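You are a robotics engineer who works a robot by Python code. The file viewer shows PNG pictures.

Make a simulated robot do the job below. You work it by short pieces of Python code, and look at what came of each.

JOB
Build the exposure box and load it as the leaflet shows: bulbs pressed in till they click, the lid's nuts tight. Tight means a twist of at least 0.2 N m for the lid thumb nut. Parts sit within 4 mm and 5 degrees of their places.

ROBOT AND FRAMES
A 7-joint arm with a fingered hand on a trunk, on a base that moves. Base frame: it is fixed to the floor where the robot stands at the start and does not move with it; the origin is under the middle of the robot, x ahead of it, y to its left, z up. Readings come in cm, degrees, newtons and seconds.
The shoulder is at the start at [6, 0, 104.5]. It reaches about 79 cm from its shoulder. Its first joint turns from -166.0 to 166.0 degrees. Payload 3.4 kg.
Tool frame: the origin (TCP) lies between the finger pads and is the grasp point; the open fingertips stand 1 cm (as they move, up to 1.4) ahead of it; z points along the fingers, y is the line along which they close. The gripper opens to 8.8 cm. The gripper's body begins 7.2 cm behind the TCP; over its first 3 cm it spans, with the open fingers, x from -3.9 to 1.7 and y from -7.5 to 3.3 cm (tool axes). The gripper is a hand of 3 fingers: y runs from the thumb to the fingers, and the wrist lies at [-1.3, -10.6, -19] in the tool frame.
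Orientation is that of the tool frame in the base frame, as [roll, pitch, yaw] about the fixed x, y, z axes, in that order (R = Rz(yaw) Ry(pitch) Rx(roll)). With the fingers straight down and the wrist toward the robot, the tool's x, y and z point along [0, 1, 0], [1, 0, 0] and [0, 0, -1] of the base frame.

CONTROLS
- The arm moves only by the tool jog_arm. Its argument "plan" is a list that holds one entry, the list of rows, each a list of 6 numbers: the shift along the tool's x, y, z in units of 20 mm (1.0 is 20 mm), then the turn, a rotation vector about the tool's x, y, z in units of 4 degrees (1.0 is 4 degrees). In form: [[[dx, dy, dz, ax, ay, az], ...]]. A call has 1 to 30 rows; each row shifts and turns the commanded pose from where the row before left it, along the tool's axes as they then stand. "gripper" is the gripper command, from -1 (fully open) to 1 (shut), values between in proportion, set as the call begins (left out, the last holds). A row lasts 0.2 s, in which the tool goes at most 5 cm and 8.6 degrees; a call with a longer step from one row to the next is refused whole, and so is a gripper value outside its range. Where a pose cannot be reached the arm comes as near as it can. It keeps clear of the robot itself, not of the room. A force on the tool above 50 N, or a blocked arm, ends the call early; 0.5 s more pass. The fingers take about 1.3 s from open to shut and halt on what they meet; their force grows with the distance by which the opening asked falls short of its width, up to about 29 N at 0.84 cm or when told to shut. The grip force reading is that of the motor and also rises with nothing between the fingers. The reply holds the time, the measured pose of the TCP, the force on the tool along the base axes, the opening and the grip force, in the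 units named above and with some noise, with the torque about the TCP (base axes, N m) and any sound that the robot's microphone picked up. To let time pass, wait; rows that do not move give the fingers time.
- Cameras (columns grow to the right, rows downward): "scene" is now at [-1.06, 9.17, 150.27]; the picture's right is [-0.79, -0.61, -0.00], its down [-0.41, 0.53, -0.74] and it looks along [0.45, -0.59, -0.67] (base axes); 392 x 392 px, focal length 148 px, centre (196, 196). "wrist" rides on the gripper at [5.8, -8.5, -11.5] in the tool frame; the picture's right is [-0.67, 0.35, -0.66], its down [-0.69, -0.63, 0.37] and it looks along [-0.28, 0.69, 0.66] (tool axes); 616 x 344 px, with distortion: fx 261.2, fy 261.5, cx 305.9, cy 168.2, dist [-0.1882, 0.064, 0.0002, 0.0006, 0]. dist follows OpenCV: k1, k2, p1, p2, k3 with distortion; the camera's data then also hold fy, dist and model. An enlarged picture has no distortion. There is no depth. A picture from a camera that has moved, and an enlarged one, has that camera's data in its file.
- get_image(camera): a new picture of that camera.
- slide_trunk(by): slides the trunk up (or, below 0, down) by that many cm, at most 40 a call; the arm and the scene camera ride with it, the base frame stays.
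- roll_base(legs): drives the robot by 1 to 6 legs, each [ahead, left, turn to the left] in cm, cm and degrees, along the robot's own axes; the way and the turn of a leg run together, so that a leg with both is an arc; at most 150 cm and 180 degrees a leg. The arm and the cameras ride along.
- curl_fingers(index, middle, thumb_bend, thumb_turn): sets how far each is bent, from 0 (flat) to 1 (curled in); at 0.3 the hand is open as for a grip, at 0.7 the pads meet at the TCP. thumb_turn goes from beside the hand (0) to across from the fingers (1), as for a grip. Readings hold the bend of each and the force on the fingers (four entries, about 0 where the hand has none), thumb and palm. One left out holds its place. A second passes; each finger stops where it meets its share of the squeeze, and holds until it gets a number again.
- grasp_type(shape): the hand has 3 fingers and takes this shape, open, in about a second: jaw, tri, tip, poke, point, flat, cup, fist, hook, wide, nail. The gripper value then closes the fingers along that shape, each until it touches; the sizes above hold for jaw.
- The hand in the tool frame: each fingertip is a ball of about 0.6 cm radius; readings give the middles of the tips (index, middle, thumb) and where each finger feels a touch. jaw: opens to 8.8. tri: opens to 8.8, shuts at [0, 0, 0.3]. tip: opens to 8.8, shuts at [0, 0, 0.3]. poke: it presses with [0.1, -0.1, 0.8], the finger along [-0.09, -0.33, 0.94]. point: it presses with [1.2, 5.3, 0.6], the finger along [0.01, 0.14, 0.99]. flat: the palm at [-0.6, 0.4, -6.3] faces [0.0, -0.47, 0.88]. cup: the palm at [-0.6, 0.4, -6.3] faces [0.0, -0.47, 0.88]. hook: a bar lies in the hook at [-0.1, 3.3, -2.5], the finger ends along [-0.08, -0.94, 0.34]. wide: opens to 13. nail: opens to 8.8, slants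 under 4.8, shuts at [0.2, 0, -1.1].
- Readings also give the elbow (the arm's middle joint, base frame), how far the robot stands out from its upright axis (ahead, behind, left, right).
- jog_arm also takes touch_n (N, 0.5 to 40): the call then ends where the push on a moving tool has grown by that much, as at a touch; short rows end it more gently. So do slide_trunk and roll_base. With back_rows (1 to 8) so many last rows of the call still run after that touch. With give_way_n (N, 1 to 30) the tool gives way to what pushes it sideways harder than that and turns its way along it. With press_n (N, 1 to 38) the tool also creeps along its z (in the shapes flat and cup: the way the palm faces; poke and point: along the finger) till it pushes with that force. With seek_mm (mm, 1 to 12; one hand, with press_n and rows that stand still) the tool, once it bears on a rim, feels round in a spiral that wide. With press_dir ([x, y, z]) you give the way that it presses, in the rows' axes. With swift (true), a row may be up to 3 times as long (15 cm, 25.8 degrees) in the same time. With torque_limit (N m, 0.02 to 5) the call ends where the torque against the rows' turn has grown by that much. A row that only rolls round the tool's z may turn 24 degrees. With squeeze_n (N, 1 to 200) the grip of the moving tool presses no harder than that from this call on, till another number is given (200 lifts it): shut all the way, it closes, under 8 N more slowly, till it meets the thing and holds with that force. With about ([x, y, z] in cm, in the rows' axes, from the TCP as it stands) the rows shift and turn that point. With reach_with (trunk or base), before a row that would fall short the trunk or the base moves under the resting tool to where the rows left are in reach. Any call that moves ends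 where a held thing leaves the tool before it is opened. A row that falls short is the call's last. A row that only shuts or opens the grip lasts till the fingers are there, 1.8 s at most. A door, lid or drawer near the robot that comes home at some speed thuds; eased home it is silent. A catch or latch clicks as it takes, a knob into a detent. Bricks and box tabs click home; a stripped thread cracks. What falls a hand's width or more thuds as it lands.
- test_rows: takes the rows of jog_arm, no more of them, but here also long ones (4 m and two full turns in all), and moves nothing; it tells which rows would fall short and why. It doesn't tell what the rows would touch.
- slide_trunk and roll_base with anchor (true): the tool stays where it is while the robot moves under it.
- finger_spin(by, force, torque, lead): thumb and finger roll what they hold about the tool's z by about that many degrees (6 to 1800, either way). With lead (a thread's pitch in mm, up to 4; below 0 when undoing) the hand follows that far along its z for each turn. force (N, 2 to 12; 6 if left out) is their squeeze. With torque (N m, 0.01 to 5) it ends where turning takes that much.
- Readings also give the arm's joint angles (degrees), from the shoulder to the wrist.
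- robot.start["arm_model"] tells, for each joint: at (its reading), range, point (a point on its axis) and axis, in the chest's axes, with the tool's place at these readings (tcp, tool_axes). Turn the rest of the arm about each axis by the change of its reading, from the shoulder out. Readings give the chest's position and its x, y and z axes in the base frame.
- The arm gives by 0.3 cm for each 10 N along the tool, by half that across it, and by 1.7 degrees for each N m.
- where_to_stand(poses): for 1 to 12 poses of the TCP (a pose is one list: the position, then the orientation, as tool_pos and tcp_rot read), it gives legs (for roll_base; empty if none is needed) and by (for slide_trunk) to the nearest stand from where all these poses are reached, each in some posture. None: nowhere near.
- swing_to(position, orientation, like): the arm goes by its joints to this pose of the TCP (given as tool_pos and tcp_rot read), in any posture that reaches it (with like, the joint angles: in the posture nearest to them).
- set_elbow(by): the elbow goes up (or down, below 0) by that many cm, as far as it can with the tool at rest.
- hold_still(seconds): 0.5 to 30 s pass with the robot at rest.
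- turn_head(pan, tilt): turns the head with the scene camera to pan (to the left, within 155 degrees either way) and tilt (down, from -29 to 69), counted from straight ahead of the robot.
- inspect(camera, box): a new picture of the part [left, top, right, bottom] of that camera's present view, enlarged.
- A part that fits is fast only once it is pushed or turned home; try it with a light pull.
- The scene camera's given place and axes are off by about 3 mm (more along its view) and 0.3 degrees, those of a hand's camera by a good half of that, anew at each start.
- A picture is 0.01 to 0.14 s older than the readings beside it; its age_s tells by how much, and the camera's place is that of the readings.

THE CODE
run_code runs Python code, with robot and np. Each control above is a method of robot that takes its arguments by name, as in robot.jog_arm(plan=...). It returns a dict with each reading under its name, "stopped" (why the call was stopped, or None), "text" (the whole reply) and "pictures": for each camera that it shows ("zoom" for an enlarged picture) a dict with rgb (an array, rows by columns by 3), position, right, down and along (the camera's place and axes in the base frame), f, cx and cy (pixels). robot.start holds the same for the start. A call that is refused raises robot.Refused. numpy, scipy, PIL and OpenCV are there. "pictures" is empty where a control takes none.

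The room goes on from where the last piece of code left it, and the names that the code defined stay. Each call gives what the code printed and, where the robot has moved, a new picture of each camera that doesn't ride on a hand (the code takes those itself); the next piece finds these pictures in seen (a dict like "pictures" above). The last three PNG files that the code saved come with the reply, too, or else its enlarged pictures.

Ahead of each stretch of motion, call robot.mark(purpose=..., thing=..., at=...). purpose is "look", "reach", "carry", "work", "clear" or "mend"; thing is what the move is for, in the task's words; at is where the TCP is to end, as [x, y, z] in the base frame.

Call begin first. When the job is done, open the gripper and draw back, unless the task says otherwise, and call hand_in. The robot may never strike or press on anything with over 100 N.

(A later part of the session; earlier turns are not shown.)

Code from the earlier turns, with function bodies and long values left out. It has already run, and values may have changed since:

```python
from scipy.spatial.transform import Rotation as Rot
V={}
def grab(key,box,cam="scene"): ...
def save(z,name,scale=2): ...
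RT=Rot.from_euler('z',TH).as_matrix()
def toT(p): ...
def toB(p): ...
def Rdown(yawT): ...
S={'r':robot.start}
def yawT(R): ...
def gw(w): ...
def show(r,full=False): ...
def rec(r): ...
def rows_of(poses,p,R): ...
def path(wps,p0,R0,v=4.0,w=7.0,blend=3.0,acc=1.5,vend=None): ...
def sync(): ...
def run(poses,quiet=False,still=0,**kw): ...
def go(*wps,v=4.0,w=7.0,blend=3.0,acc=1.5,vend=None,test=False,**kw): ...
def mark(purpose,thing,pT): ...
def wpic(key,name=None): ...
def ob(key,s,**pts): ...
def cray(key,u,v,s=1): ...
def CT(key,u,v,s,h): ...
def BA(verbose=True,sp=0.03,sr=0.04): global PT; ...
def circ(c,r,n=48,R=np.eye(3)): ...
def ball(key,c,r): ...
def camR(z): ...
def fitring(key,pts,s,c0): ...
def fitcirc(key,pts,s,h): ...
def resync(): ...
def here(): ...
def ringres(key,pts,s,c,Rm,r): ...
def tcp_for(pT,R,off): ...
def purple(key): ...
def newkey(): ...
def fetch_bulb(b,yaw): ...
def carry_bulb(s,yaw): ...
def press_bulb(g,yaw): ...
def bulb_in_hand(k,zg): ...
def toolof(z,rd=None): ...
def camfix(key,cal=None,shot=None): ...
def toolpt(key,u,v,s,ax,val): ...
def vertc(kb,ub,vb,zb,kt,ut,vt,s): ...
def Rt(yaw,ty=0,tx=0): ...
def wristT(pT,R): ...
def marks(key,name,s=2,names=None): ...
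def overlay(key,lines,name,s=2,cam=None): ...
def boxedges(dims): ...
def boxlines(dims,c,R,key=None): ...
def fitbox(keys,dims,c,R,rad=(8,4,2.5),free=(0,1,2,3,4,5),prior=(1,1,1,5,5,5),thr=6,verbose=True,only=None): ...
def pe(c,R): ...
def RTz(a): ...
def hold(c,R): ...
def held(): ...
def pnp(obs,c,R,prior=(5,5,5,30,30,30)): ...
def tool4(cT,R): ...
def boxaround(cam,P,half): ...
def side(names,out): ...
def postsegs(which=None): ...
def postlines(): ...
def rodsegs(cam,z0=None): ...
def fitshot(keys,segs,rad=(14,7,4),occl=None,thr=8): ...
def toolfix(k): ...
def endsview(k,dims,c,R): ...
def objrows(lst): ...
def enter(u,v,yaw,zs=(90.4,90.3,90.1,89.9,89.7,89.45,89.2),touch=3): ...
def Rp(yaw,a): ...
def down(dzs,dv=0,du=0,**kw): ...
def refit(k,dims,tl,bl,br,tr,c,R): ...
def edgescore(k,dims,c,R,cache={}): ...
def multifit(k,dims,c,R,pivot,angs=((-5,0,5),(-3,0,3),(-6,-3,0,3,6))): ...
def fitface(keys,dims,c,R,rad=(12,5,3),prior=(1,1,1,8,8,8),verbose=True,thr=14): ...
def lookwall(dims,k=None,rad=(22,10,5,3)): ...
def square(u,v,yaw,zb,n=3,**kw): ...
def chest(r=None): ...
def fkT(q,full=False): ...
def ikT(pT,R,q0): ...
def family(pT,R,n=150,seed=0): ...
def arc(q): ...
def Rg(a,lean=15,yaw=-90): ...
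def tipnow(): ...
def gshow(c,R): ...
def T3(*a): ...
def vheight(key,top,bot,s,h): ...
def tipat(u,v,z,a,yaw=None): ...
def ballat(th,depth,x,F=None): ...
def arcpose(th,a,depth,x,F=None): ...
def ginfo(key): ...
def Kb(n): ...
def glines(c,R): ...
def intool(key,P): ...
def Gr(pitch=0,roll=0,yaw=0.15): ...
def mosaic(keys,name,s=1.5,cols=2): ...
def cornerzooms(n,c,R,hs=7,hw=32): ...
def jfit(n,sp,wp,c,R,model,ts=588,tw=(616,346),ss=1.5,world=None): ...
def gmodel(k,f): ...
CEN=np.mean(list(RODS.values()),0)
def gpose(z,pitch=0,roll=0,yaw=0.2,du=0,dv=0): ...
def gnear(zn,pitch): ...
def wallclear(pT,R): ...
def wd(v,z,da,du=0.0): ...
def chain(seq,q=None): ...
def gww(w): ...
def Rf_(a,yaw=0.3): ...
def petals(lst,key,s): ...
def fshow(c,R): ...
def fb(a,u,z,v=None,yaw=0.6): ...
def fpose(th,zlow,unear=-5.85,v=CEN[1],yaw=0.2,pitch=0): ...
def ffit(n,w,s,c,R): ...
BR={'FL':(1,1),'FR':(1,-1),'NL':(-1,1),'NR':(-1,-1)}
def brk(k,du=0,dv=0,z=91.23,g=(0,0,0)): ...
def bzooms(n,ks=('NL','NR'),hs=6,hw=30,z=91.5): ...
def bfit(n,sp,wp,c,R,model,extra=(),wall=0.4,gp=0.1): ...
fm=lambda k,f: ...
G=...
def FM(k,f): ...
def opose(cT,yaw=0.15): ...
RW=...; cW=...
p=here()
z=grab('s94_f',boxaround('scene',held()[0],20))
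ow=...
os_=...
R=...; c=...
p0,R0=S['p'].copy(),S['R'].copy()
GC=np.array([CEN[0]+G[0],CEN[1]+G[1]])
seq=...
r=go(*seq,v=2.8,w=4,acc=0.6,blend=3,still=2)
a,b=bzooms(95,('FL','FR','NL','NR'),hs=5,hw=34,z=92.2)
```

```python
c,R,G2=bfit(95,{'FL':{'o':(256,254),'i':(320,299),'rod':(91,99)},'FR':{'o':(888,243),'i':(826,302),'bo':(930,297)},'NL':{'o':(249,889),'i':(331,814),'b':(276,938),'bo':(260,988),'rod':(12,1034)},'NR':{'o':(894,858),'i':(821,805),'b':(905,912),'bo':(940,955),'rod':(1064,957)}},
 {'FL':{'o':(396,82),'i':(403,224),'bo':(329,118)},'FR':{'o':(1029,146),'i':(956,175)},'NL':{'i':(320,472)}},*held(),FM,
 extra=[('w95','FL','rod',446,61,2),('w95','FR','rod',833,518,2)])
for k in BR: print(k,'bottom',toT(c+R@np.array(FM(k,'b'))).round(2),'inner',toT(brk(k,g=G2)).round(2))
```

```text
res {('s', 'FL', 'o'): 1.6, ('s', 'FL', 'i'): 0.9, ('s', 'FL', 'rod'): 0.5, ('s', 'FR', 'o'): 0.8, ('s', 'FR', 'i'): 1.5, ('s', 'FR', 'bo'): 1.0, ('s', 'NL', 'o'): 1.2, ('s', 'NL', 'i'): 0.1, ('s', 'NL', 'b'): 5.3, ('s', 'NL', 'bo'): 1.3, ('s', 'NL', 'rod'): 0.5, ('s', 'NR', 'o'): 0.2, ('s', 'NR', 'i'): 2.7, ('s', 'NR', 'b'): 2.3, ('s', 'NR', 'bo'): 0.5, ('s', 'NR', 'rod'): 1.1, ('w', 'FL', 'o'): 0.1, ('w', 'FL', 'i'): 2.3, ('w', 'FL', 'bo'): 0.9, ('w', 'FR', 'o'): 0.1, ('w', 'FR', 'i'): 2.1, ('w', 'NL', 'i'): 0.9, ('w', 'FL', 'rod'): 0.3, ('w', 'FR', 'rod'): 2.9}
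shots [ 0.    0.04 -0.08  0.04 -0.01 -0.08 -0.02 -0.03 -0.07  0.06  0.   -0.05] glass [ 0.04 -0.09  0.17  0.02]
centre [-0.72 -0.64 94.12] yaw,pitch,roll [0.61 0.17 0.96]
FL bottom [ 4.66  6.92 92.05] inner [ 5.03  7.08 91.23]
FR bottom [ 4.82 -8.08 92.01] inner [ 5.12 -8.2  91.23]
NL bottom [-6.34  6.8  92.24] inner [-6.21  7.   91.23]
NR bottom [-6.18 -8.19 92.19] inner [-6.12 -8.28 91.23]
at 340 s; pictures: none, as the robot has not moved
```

```python
import io,contextlib
sp={'FL':{'o':(256,254),'i':(320,299),'rod':(91,99)},'FR':{'o':(888,243),'i':(826,302),'bo':(930,297)},'NL':{'o':(249,889),'i':(331,814),'b':(276,938),'bo':(260,988),'rod':(12,1034)},'NR':{'o':(894,858),'i':(821,805),'b':(905,912),'bo':(940,955),'rod':(1064,957)}}
wp={'FL':{'o':(396,82),'i':(403,224),'bo':(329,118)},'FR':{'o':(1029,146),'i':(956,175)},'NL':{'i':(320,472)}}
for th,bw in [(1.8,1.3),(1.8,1.25),(1.85,1.27),(2.2,1.3)]:
    M=lambda k,f:{'o':(5.48*BR[k][0],7.48*BR[k][1],0),'i':((5.5-bw)*BR[k][0],(7.5-bw)*BR[k][1],0),'b':(5.48*BR[k][0],7.48*BR[k][1],-th)}[f]
    print(th,bw); c,R,G2=bfit(95,sp,wp,*held(),M,extra=[('w95','FL','rod',446,61,2),('w95','FR','rod',833,518,2)])
```

```text
1.8 1.3
res {('s', 'FL', 'o'): 1.6, ('s', 'FL', 'i'): 0.7, ('s', 'FL', 'rod'): 0.5, ('s', 'FR', 'o'): 0.4, ('s', 'FR', 'i'): 0.9, ('s', 'FR', 'bo'): 0.9, ('s', 'NL', 'o'): 0.6, ('s', 'NL', 'i'): 0.8, ('s', 'NL', 'b'): 1.6, ('s', 'NL', 'bo'): 1.4, ('s', 'NL', 'rod'): 0.5, ('s', 'NR', 'o'): 0.5, ('s', 'NR', 'i'): 1.8, ('s', 'NR', 'b'): 1.2, ('s', 'NR', 'bo'): 0.5, ('s', 'NR', 'rod'): 1.5, ('w', 'FL', 'o'): 0.6, ('w', 'FL', 'i'): 2.0, ('w', 'FL', 'bo'): 0.9, ('w', 'FR', 'o'): 0.2, ('w', 'FR', 'i'): 2.0, ('w', 'NL', 'i'): 1.4, ('w', 'FL', 'rod'): 0.4, ('w', 'FR', 'rod'): 3.4}
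shots [-0.01  0.06 -0.03  0.04 -0.02 -0.07  0.01  0.   -0.13  0.06 -0.04 -0.01] glass [ 0.03 -0.09  0.17  0.01]
centre [-0.77 -0.66 94.18] yaw,pitch,roll [0.61 0.25 0.82]
1.8 1.25
res {('s', 'FL', 'o'): 2.4, ('s', 'FL', 'i'): 0.8, ('s', 'FL', 'rod'): 0.6, ('s', 'FR', 'o'): 0.2, ('s', 'FR', 'i'): 2.1, ('s', 'FR', 'bo'): 1.2, ('s', 'NL', 'o'): 0.6, ('s', 'NL', 'i'): 3.0, ('s', 'NL', 'b'): 2.7, ('s', 'NL', 'bo'): 1.5, ('s', 'NL', 'rod'): 0.6, ('s', 'NR', 'o'): 0.4, ('s', 'NR', 'i'): 1.0, ('s', 'NR', 'b'): 1.8, ('s', 'NR', 'bo'): 0.4, ('s', 'NR', 'rod'): 1.1, ('w', 'FL', 'o'): 3.8, ('w', 'FL', 'i'): 1.9, ('w', 'FL', 'bo'): 1.1, ('w', 'FR', 'o'): 1.2, ('w', 'FR', 'i'): 2.7, ('w', 'NL', 'i'): 4.0, ('w', 'FL', 'rod'): 0.7, ('w', 'FR', 'rod'): 3.0}
shots [-0.    0.06 -0.07  0.05 -0.01 -0.08  0.01 -0.07 -0.11 -0.08 -0.07 -0.06] glass [ 0.03 -0.09  0.2   0.02]
centre [-0.72 -0.65 94.09] yaw,pitch,roll [ 0.55 -0.    0.88]
1.85 1.27
res {('s', 'FL', 'o'): 2.0, ('s', 'FL', 'i'): 0.7, ('s', 'FL', 'rod'): 0.5, ('s', 'FR', 'o'): 0.2, ('s', 'FR', 'i'): 1.4, ('s', 'FR', 'bo'): 1.1, ('s', 'NL', 'o'): 0.6, ('s', 'NL', 'i'): 1.9, ('s', 'NL', 'b'): 3.1, ('s', 'NL', 'bo'): 1.5, ('s', 'NL', 'rod'): 0.5, ('s', 'NR', 'o'): 0.1, ('s', 'NR', 'i'): 1.0, ('s', 'NR', 'b'): 0.8, ('s', 'NR', 'bo'): 0.4, ('s', 'NR', 'rod'): 1.2, ('w', 'FL', 'o'): 2.3, ('w', 'FL', 'i'): 2.0, ('w', 'FL', 'bo'): 1.0, ('w', 'FR', 'o'): 0.8, ('w', 'FR', 'i'): 2.4, ('w', 'NL', 'i'): 3.0, ('w', 'FL', 'rod'): 0.5, ('w', 'FR', 'rod'): 3.2}
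shots [-0.    0.06 -0.06  0.05 -0.01 -0.08  0.01 -0.04 -0.1  -0.01 -0.08 -0.04] glass [ 0.03 -0.09  0.19  0.01]
centre [-0.74 -0.65 94.12] yaw,pitch,roll [0.59 0.12 0.87]
2.2 1.3
res {('s', 'FL', 'o'): 1.7, ('s', 'FL', 'i'): 0.8, ('s', 'FL', 'rod'): 0.4, ('s', 'FR', 'o'): 0.5, ('s', 'FR', 'i'): 1.4, ('s', 'FR', 'bo'): 0.9, ('s', 'NL', 'o'): 0.9, ('s', 'NL', 'i'): 0.4, ('s', 'NL', 'b'): 9.6, ('s', 'NL', 'bo'): 1.3, ('s', 'NL', 'rod'): 0.5, ('s', 'NR', 'o'): 0.2, ('s', 'NR', 'i'): 2.3, ('s', 'NR', 'b'): 5.8, ('s', 'NR', 'bo'): 0.5, ('s', 'NR', 'rod'): 1.3, ('w', 'FL', 'o'): 0.6, ('w', 'FL', 'i'): 2.0, ('w', 'FL', 'bo'): 0.9, ('w', 'FR', 'o'): 0.2, ('w', 'FR', 'i'): 2.0, ('w', 'NL', 'i'): 1.3, ('w', 'FL', 'rod'): 0.3, ('w', 'FR', 'rod'): 3.1}
shots [ 0.    0.05 -0.05  0.04 -0.02 -0.08  0.   -0.02 -0.1   0.06 -0.03 -0.04] glass [ 0.03 -0.09  0.17  0.01]
centre [-0.75 -0.65 94.16] yaw,pitch,roll [0.62 0.22 0.83]
at 340 s; pictures: none, as the robot has not moved
```

```python
def FM(k,f):
    a,b=BR[k]
    return {'o':(5.48*a,7.48*b,0),'i':(4.2*a,6.2*b,0),'b':(5.48*a,7.48*b,-1.8)}[f]
c,R,G2=bfit(95,sp,wp,*held(),FM,extra=[('w95','FL','rod',446,61,2),('w95','FR','rod',833,518,2)])
toolfix('w95'); hold(c,R); print(here())
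GC=np.array([-0.54,-0.60]); Rb=Gr(0,0,0.27)
A=tool4((*GC,93.35),Rb); B=tool4((*GC,92.1),Rb); print(A[0],B[0])
mark('carry','frame',B[0])
r=go(A,B,v=0.45,w=2,acc=0.3,blend=0.2,still=2,touch_n=3); print(r['finger forces'])
wpic('w96','c.png'); a,b=bzooms(96,('FL','FR','NL','NR'),hs=5,hw=34,z=91.5)
mosaic(a,'a.png',1.5); fshow(*held())
```

```text
res {('s', 'FL', 'o'): 1.6, ('s', 'FL', 'i'): 0.7, ('s', 'FL', 'rod'): 0.5, ('s', 'FR', 'o'): 0.4, ('s', 'FR', 'i'): 0.9, ('s', 'FR', 'bo'): 0.9, ('s', 'NL', 'o'): 0.6, ('s', 'NL', 'i'): 0.8, ('s', 'NL', 'b'): 1.6, ('s', 'NL', 'bo'): 1.4, ('s', 'NL', 'rod'): 0.5, ('s', 'NR', 'o'): 0.5, ('s', 'NR', 'i'): 1.8, ('s', 'NR', 'b'): 1.2, ('s', 'NR', 'bo'): 0.5, ('s', 'NR', 'rod'): 1.5, ('w', 'FL', 'o'): 0.6, ('w', 'FL', 'i'): 2.0, ('w', 'FL', 'bo'): 0.9, ('w', 'FR', 'o'): 0.2, ('w', 'FR', 'i'): 2.0, ('w', 'NL', 'i'): 1.4, ('w', 'FL', 'rod'): 0.4, ('w', 'FR', 'rod'): 3.4}
shots [-0.01  0.06 -0.03  0.04 -0.02 -0.07  0.01  0.   -0.13  0.06 -0.04 -0.01] glass [ 0.03 -0.09  0.17  0.01]
centre [-0.77 -0.66 94.18] yaw,pitch,roll [0.61 0.25 0.82]
[ 3.91 -0.52 93.81]
[ 4.15 -0.49 93.05] [ 4.15 -0.49 91.8 ]
t341.9 T [ 4.27 -0.52 92.14] yaw 1.8 z [-0.099, -0.015, -0.995] F [-0.41 -0.07  0.  ] M [ 0.02 -0.05  0.01] w 0.59 gf 17.5 stop: stopped in row 6: the force on the tool changed by as much as was asked; the commanded pose now lies on the row's line, as far along as the tool got | touch: [[0.69, 0.83, 0.54], [-1.01, 0.78, 0.62], [0.03, -0.53, 0.31]] / joints allow a turn about the tool's z of: [100.0, -160.0] / stopped in row 6: the force on the tool changed by as much as was asked; the commanded pose now lies on the row's line, as far along as the tool got
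[9.1, 8.3, 0.0, 0.1, 17.1, 0.0]
tile (588, 588, 3)
c [-0.43 -0.61 92.44] yaw,pitch,roll [-0.  -0.1  0. ] {'FL': [5.07, 6.89, 92.42], 'FR': [5.07, -8.11, 92.45], 'NL': [-5.93, 6.89, 92.43], 'NR': [-5.93, -8.11, 92.46]}
at 342 s; pictures: scene, c.png, a.png
```

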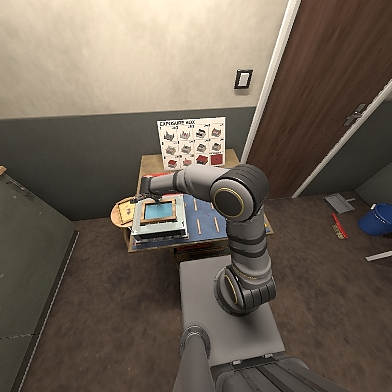

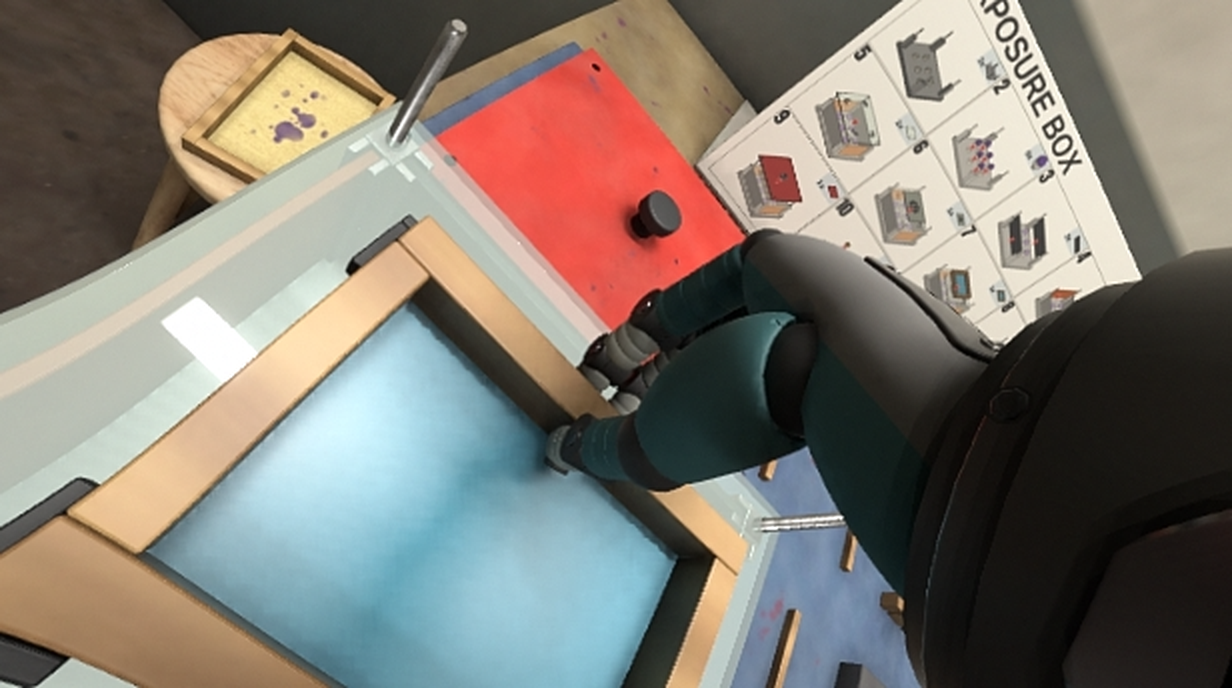

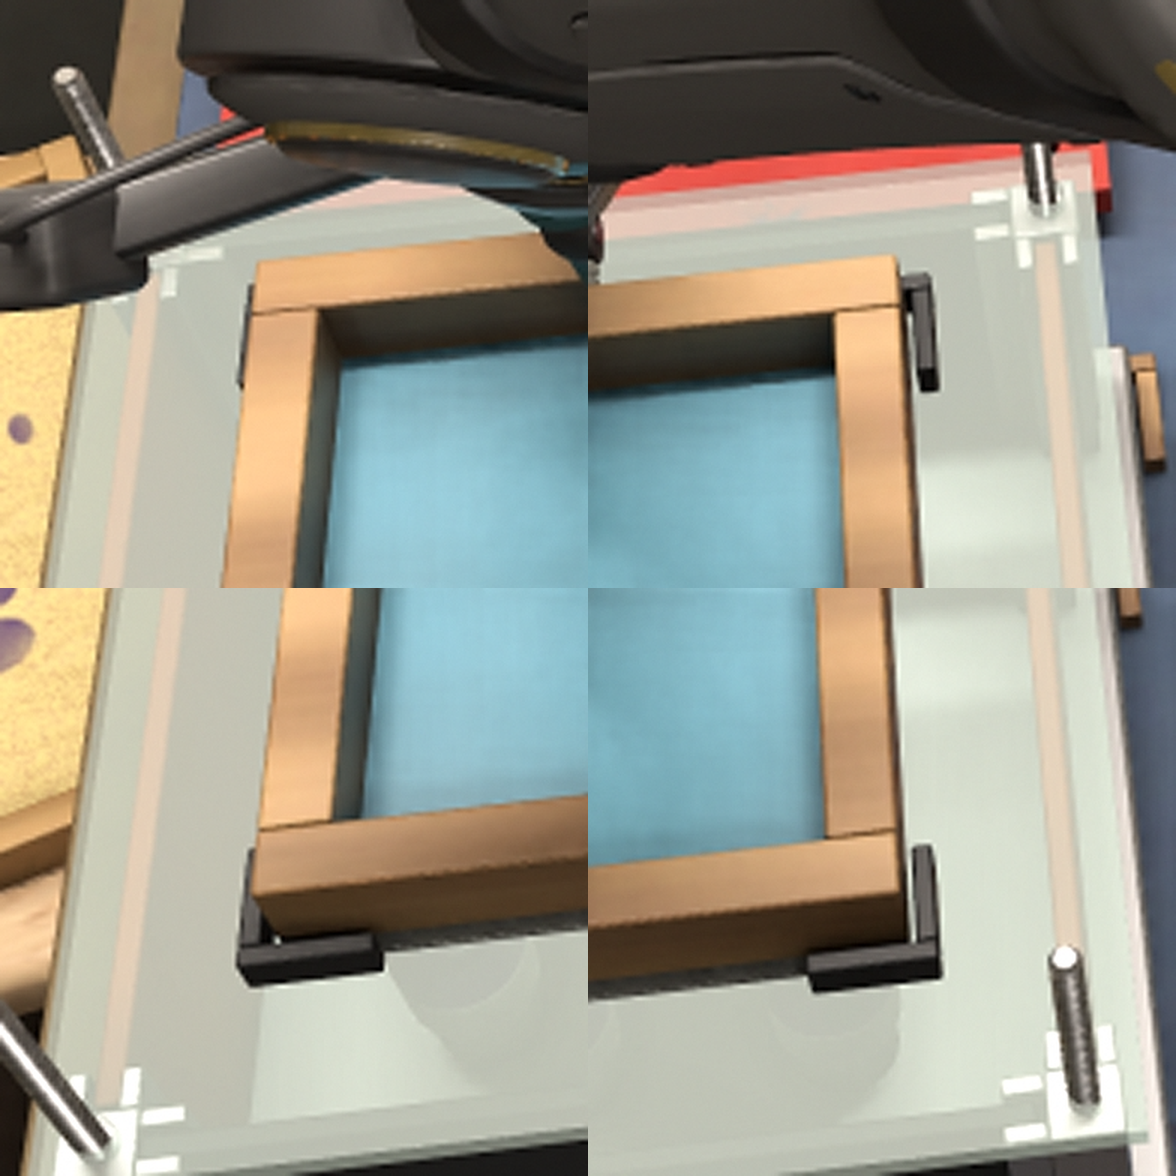

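```python
c,R,G3=bfit(96,{'FL':{'o':(257,262),'i':(319,309),'rod':(65,75)},'FR':{'o':(896,255),'i':(834,313),'bo':(930,272)},'NL':{'o':(252,897),'i':(332,820),'bo':(236,963)},'NR':{'o':(898,890),'i':(828,838),'bo':(940,955),'rod':(1064,957)}},{},*held(),FM,
 extra=[('w96','FL','o',430,215,2),('w96','FL','i',428,275,2),('w96','FR','o',747,546,2),('w96','NL','i',137,551,2),('w96','FL','rod',457,27,2),('w96','FL','bo',410,214,2)])
for k in BR: print(k,'bottom',toT(c+R@np.array(FM(k,'b'))).round(2),'inner',toT(brk(k,g=G3)).round(2))
mosaic(b,'b.png',1)
```

```text
res {('s', 'FL', 'o'): 0.8, ('s', 'FL', 'i'): 0.9, ('s', 'FL', 'rod'): 0.5, ('s', 'FR', 'o'): 0.6, ('s', 'FR', 'i'): 0.7, ('s', 'FR', 'bo'): 0.1, ('s', 'NL', 'o'): 2.1, ('s', 'NL', 'i'): 1.1, ('s', 'NL', 'bo'): 0.6, ('s', 'NR', 'o'): 1.2, ('s', 'NR', 'i'): 2.0, ('s', 'NR', 'bo'): 0.5, ('s', 'NR', 'rod'): 0.6, ('w', 'FL', 'o'): 1.6, ('w', 'FL', 'i'): 2.3, ('w', 'FR', 'o'): 2.1, ('w', 'NL', 'i'): 0.4, ('w', 'FL', 'rod'): 0.6, ('w', 'FL', 'bo'): 0.4}
shots [ 0.    0.05 -0.03  0.02 -0.   -0.01  0.11  0.07 -0.12  0.27 -0.22 -0.05] glass [ 0.05 -0.12 -0.04  0.01]
centre [-0.45 -0.63 92.53] yaw,pitch,roll [ 0.24 -0.06  0.17]
FL bottom [ 4.99  6.87 90.71] inner [ 5.06  7.02 91.23]
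FR bottom [ 5.06 -8.09 90.72] inner [ 5.11 -8.26 91.23]
NL bottom [-5.97  6.82 90.74] inner [-6.18  6.99 91.23]
NR bottom [-5.9  -8.14 90.76] inner [-6.13 -8.29 91.23]
tile (346, 616, 3)
at 342 s; pictures: b.png
```

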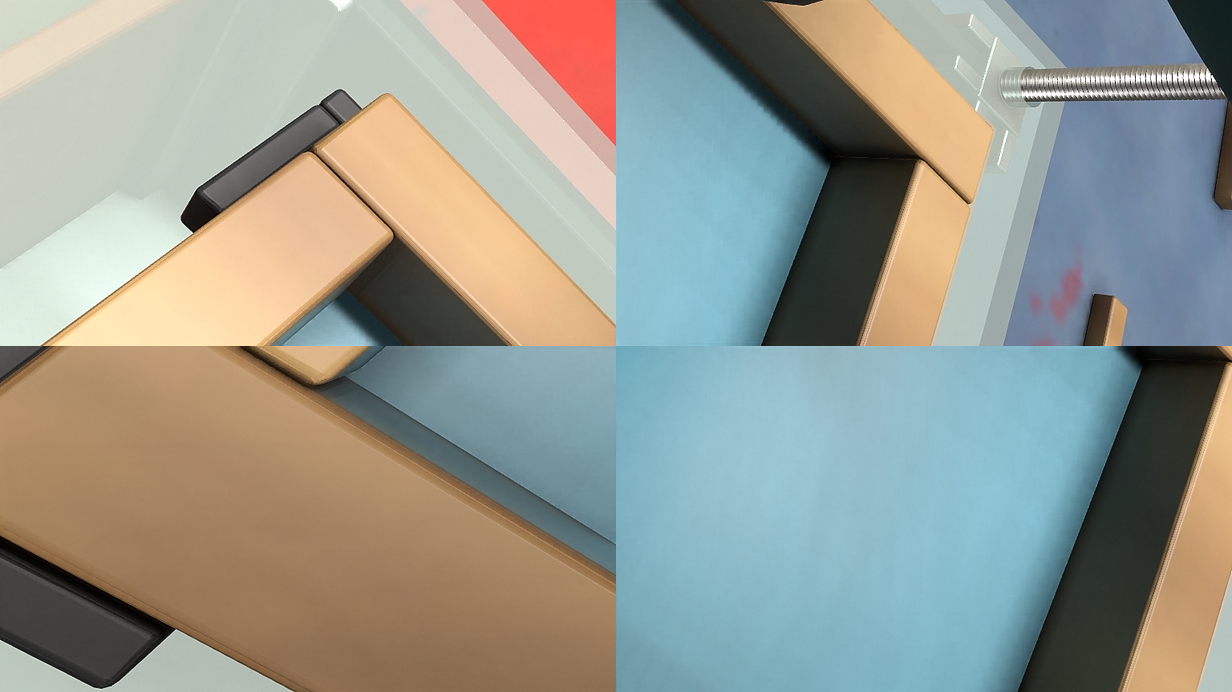

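```python
p=here()
r=go((p+np.array([-0.06,0,-0.45]),S['R']),v=0.15,w=2,acc=0.3,still=2,touch_n=3); print(r['finger forces'], p)
```

```text
t343.2 T [ 4.27 -0.56 92.14] yaw 1.8 z [-0.102, -0.016, -0.995] F [-0.84  0.17 -0.8 ] M [ 0.04 -0.05  0.  ] w 0.59 gf 17.0 stop: stopped in row 4: the force on the tool changed by as much as was asked; the commanded pose now lies on the row's line, as far along as the tool got | touch: [[0.58, 0.92, 0.54], [-1.09, 0.79, 0.61], [0.03, -0.56, 0.31]] / joints allow a turn about the tool's z of: [100.0, -160.0] / stopped in row 4: the force on the tool changed by as much as was asked; the commanded pose now lies on the row's line, as far along as the tool got
[8.8, 8.2, 0.0, 0.1, 17.1, 0.1] [ 4.27 -0.52 92.14]
at 343 s; pictures: scene
```

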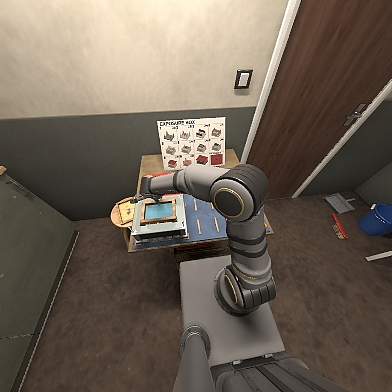

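```python
p=here(); mark('clear','frame',p+np.array([0,-1,5.5]))
ps=path([(toB(p+np.array([0,0,2.5])),S['R']),(toB(p+np.array([0.3,-1.5,5.5])),S['R'])],S['p'],S['R'],2.5,5,1.5,1.0,None)
r=run([(S['p'],S['R'])]*2+ps,gripper=gww(3.6))
wpic('w97','a.png')
Rp=Rdown(0.1)
seq=[((6.5,-20,98),Rf_(86,0.1)),((7.75,-39.5,91),Rp),((7.75,-41.45,86.0),Rp)]
chain(seq+[((7.75,-41.45,82.6),Rp)])
z=grab('s97_f',boxaround('scene',toB((CEN[0],CEN[1],92)),30)); save(z,'b.png',3)
```

```text
t345.0 T [ 4.53 -2.14 97.6 ] yaw 1.9 z [-0.102, -0.012, -0.995] F [-0.04  0.09 -0.2 ] M [-0.   -0.02 -0.01] w 3.58 gf 0.0 stop: None | joints allow a turn about the tool's z of: [100.0, -150.0]
[  6.5 -20.   98. ] [ 20.  -1.  30. 121. -12.  27.  19.] e 0.00 wrist [ -2.7 -21.3 117.7] elbow [-31. -26. 131.]
[  7.8 -39.5  91. ] [ 50.  15.  28. 121.  34.  14. -56.] e 0.00 wrist [ -2.8 -40.8 110. ] elbow [-26. -33. 129.]
[  7.8 -41.4  86. ] [ 58.  26.  34. 120.  36.   7. -66.] e 0.01 wrist [ -2.8 -42.8 105. ] elbow [-25. -38. 127.]
[  7.8 -41.4  82.6] [ 61.  34.  37. 119.  35.   0. -69.] e 0.00 wrist [ -2.8 -42.8 101.6] elbow [-24. -41. 125.]
at 345 s; pictures: scene, a.png, b.png
```

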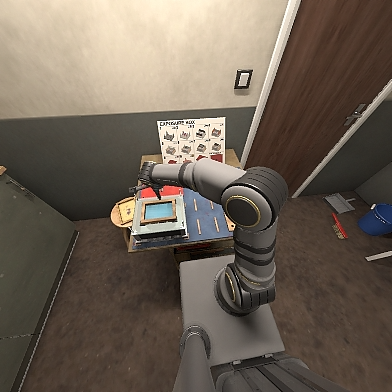

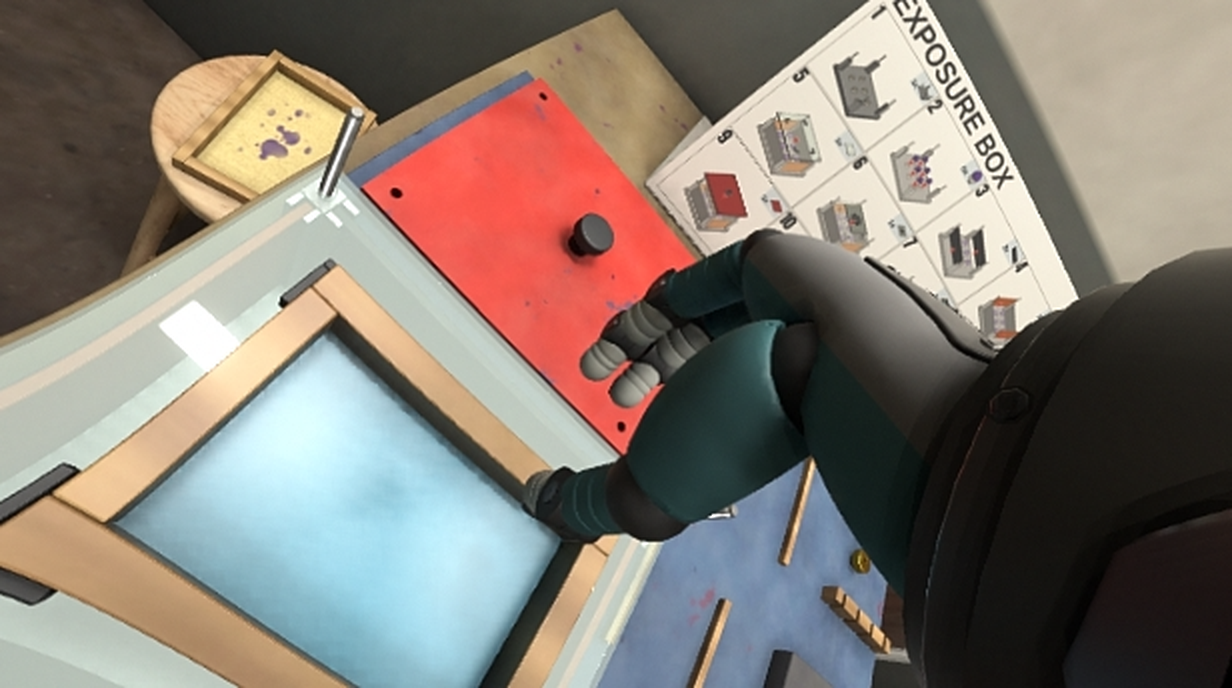

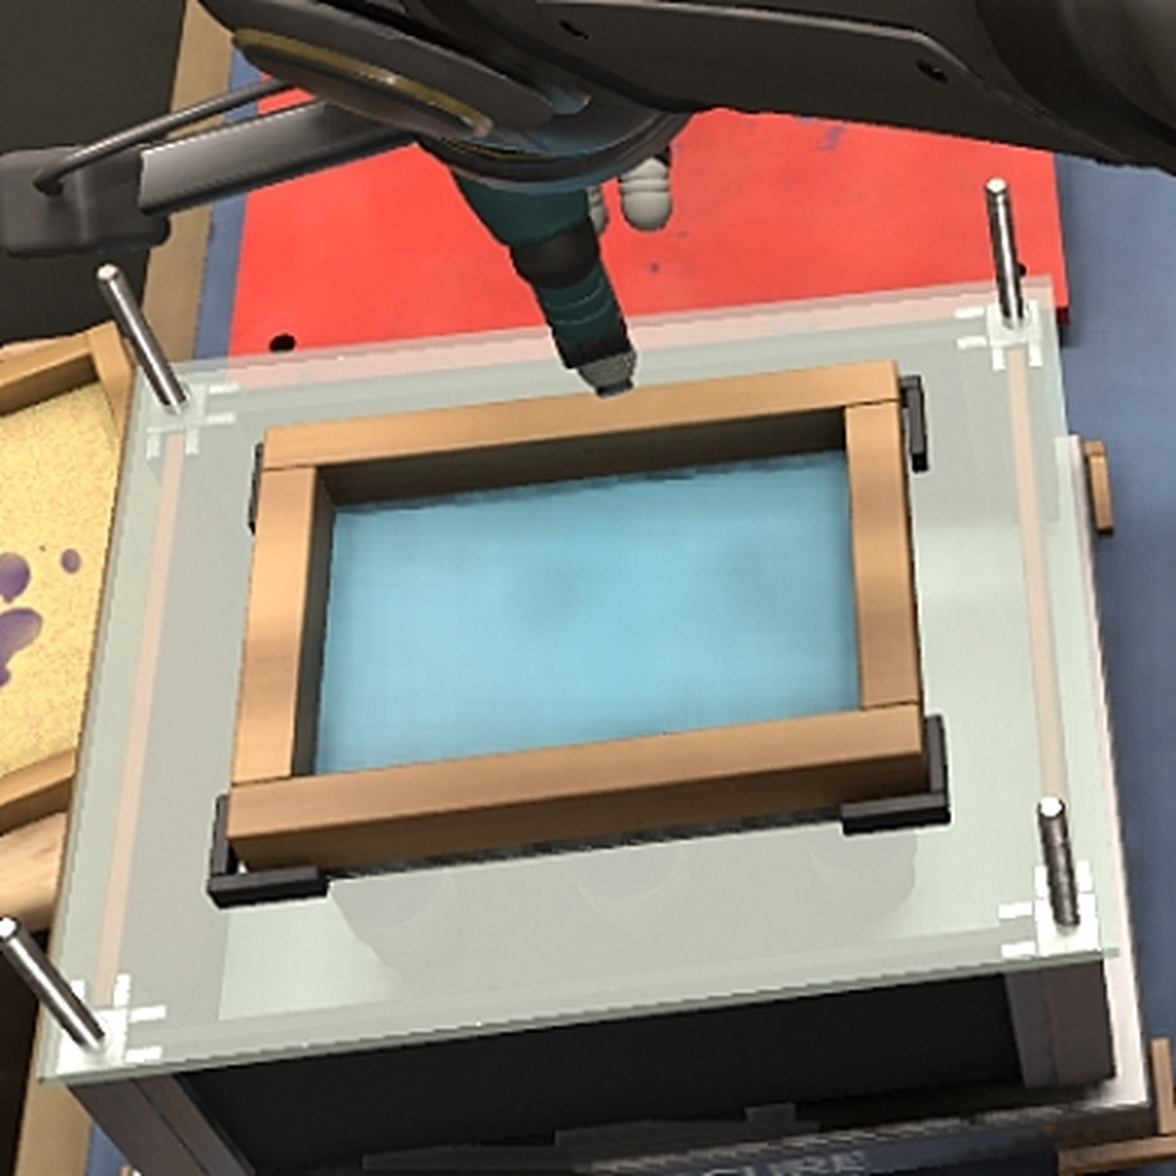

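```python
seq=[((5.2,-8,99.3),Rf_(85,1)),((6.5,-20,98.3),Rf_(85,0.1)),((7.75,-39.5,91),Rp),((7.75,-41.45,86.0),Rp)]
mark('reach','foam pad',(7.75,-41.45,82.6))
r=go(*seq,v=3.6,w=6,blend=3.0,gripper=gww(10.0),squeeze_n=10,still=2); print(r['shape'],r['fingertips'],r['joint angles'])
wpic('w98','a.png'); z=grab('s98_f',boxaround('scene',toB((7.7,-41.5,83)),20)); save(z,'b.png',3)
```

```text
t348.8 T [  7.8  -41.49  86.07] yaw 0.2 z [0.003, 0.004, -1.0] F [-0.56  0.51  0.3 ] M [ 0.01 -0.03  0.01] w 9.71 gf 0.0 stop: None | mean force: [-0.26, -0.29, -0.54] / joints allow a turn about the tool's z of: [20.0, -180.0]
wide [[0.44, 5.14, 0.14], [-1.02, 5.58, 0.03], [-0.02, -5.59, -0.19]] [59.0, 27.0, 34.9, 119.6, 34.0, 6.2, -64.1]
at 349 s; pictures: scene, a.png, b.png
```

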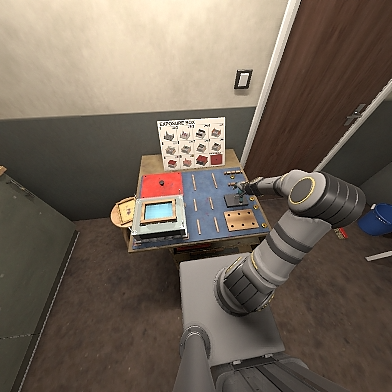

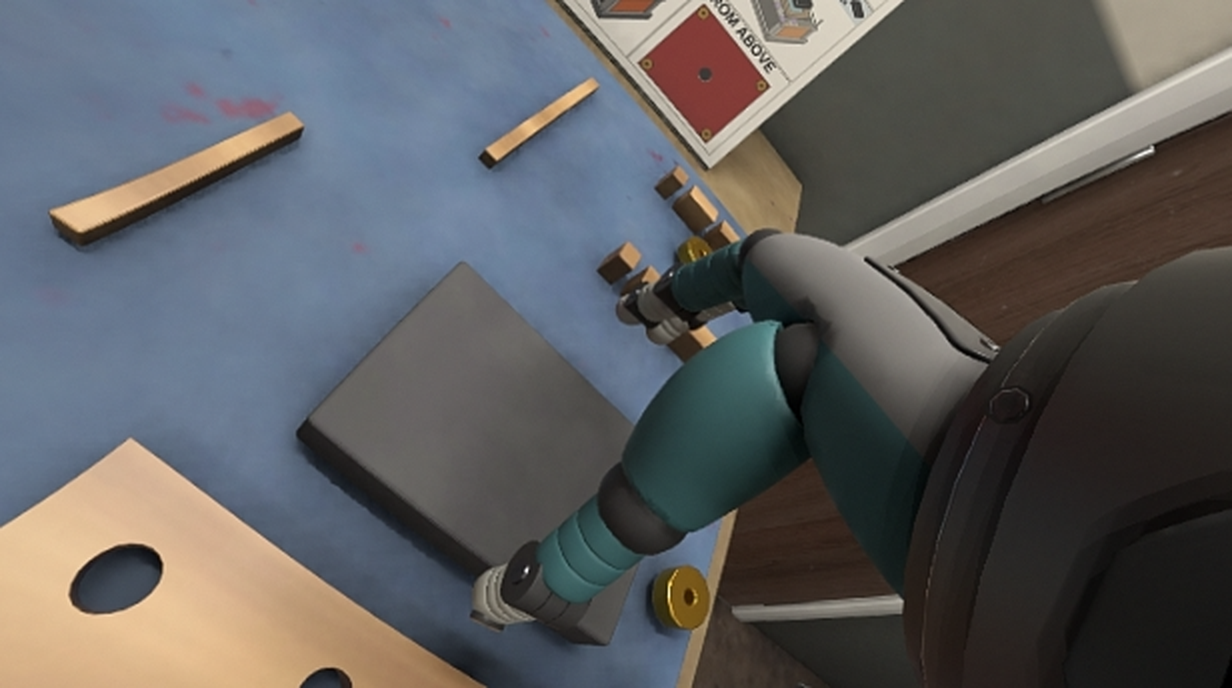

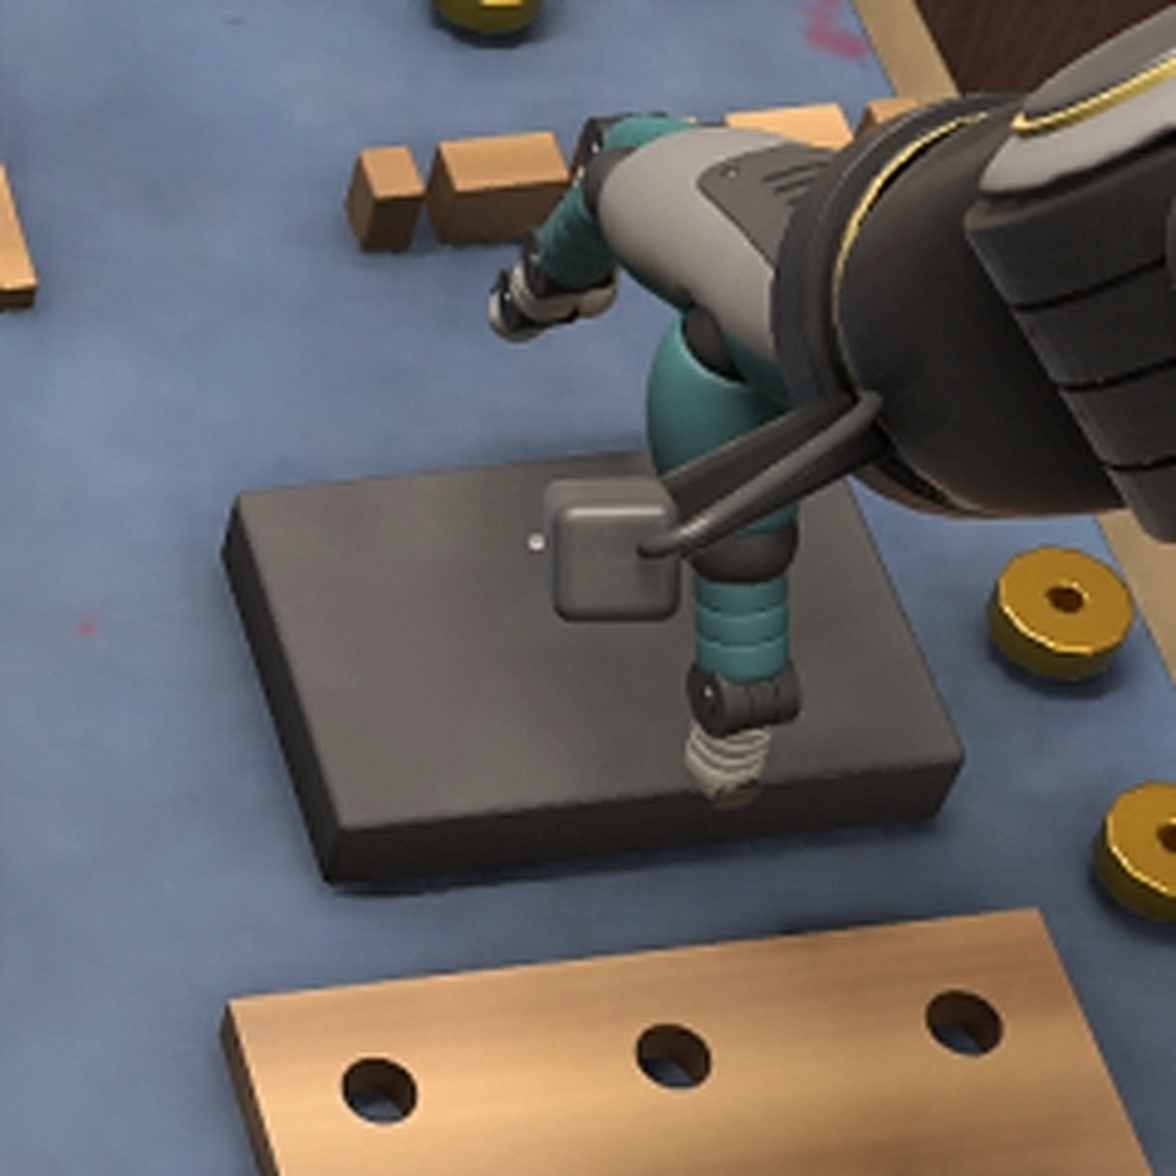

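```python
def PM(k,f):
    a,b=BR[k]
    return {'o':(3.96*a,5.96*b,0),'b':(3.96*a,5.96*b,-2.0)}[f]
ow=[('w98',463,261,2,PM('FL','o')),('w98',304,418,2,PM('NL','o')),('w98',609,646,2,PM('NR','b'))]
os_=[('s98_f',237,493,3,PM('FL','o')),('s98_f',339,829,3,PM('NL','o')),('s98_f',965,755,3,PM('NR','o')),('s98_f',327,886,3,PM('NL','b')),('s98_f',937,818,3,PM('NR','b'))]
for o in (ow,os_,ow+os_):
    c,R=pnp(o,*opose((7.75,-41.55,82.77)),prior=(3,3,0.05,0.1,0.1,10)); print(toT(c).round(2),Rot.from_matrix(RT.T@R).as_euler('ZXY',degrees=True).round(1))
cP,RP=c,R; print(toT(toolof(V['w98'])[0]))
```

```text
pnp res 11.78
[  7.87 -41.69  83.01] [ 2.6 -0.2  0.1]
pnp res 1.33
[  7.77 -41.52  82.77] [ 0.3 -0.   0. ]
pnp res 16.61
[  7.77 -41.55  82.88] [ 0.9 -0.2  0. ]
[  7.81 -41.5   86.04]
at 349 s; pictures: none, as the robot has not moved
```

```python
cP,RP=pnp(os_,*opose((7.75,-41.55,82.77)),prior=(3,3,0.05,0.1,0.1,10))
def boxlines(c,R,M):
    o=['FL','FR','NR','NL','FL']; L=[]
    for f in 'ob':
        P=np.array([c+R@np.array(M(k,f)) for k in o]); L.append(np.vstack([np.linspace(P[i],P[i+1],12) for i in range(4)]))
    return L
overlay('w98',boxlines(cP,RP,PM),'a.png',2)
```

```text
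pnp res 1.33
at 349 s; pictures: a.png
```

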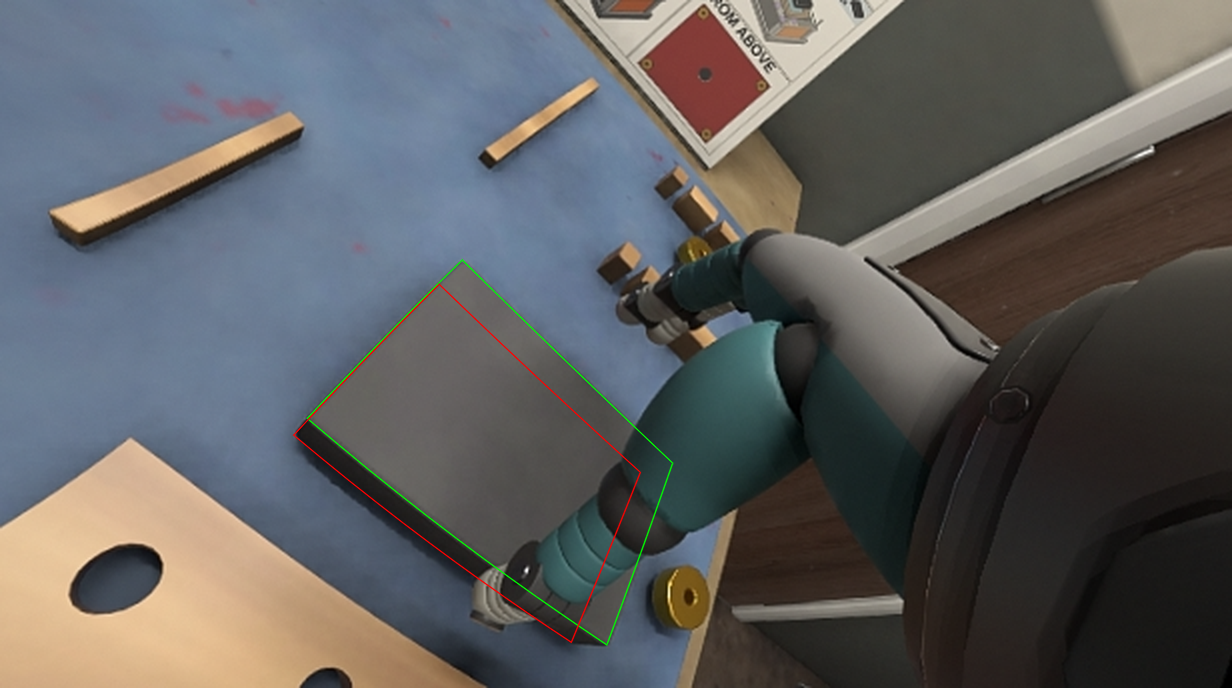

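```python
r=go(((7.75,-41.38,82.55),Rp),v=1.2,acc=0.6,touch_n=4); print(tipnow())
r=rec(robot.jog_arm(plan=[[[0.]*6]],gripper=1,squeeze_n=10)); show(r); print(r['bend'],r['finger forces'],r['fingertips'],tipnow())
wpic('w99'); overlay('w99',boxlines(cP,RP,PM),'a.png',2)
```

```text
t351.6 T [  7.94 -41.35  82.62] yaw 0.2 z [0.003, 0.004, -1.0] F [ 0.98 -0.22 -0.3 ] M [0.02 0.04 0.02] w 9.71 gf 0.0 stop: None | joints allow a turn about the tool's z of: [360.0, -180.0]
[array([ 13.19, -40.89,  82.59]), array([ 13.53, -42.35,  82.61]), array([  2.35, -41.39,  82.79])]
t352.9 T [  7.94 -41.34  82.61] yaw 0.2 z [0.003, 0.004, -1.0] F [-0.25 -0.66 -0.3 ] M [-0.   -0.02 -0.01] w 7.46 gf 8.6 stop: None | mean force: [-0.08, -0.42, 0.06] / touch: [-, [-0.85, 3.6, 0.19], [0.09, -4.42, -0.58]] / joints allow a turn about the tool's z of: [360.0, -180.0]
[0.33, 0.39, 0.36, 0.98] [0.1, 1.6, 0.0, 0.0, 1.5, 0.1] [[0.53, 4.62, 0.26], [-1.0, 4.09, 0.28], [-0.05, -4.99, 0.02]] [array([ 12.56, -40.8 ,  82.37]), array([ 12.03, -42.33,  82.34]), array([  2.95, -41.41,  82.57])]
at 353 s; pictures: scene, a.png
```

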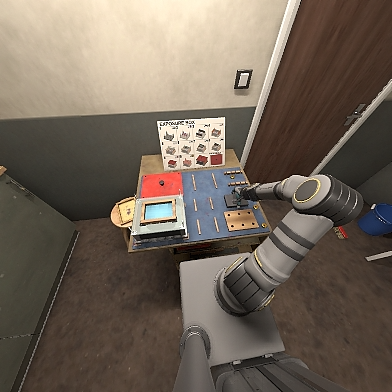

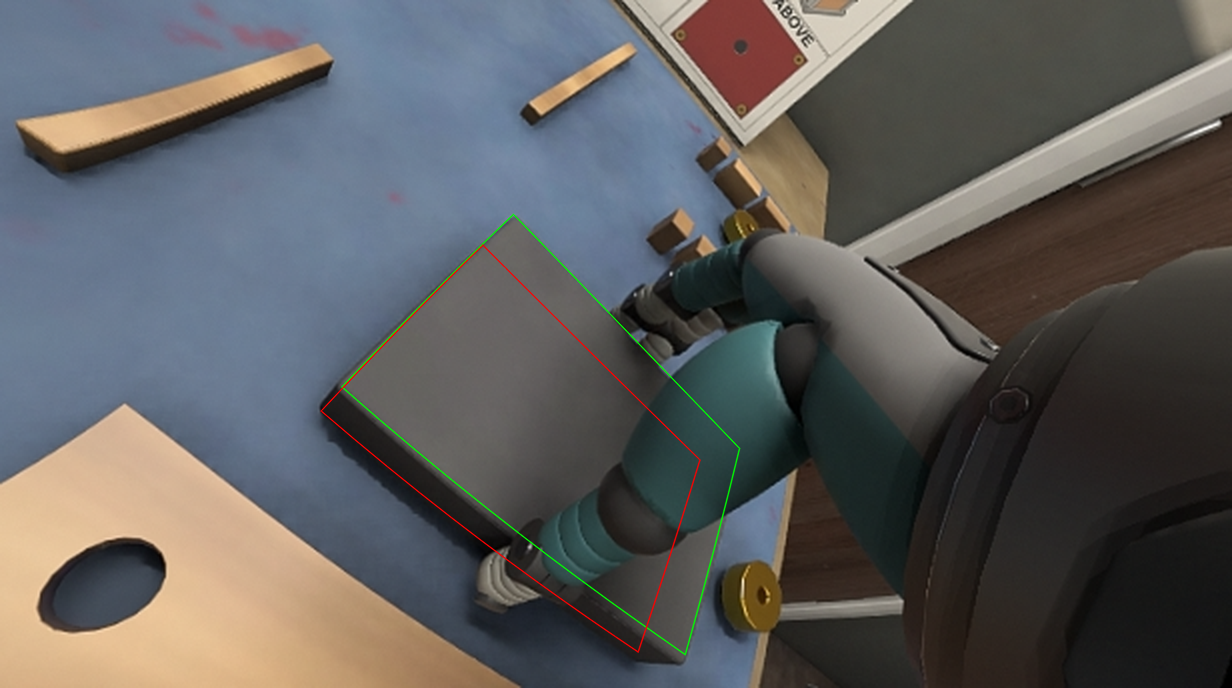

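```python
r=rec(robot.hold_still(seconds=0.5)); show(r); print(r['bend'],r['finger forces'],r['fingertips'])
z=grab('w99_t',[215,250,335,320],'wrist'); save(z,'a.png',2)
z=grab('s99_f',boxaround('scene',toB((7.7,-41.5,83)),20)); save(z,'b.png',3)
```

```text
t353.4 T [  7.95 -41.34  82.66] yaw 0.2 z [0.005, 0.004, -1.0] F [-0.55 -0.47  0.6 ] M [0.   0.   0.01] w 7.56 gf 9.9 stop: None | mean force: [-0.03, 0.48, 0.59] / touch: [[0.52, 3.84, -0.52], [-1.0, 3.95, 0.4], [-0.04, -4.01, -0.57]]
[0.35, 0.37, 0.38, 0.98] [6.1, 4.8, 0.0, 0.0, 11.1, 0.0] [[0.5, 4.39, 0.34], [-0.97, 4.2, 0.45], [0.01, -4.66, 0.32]]
at 353 s; pictures: scene, a.png, b.png
```

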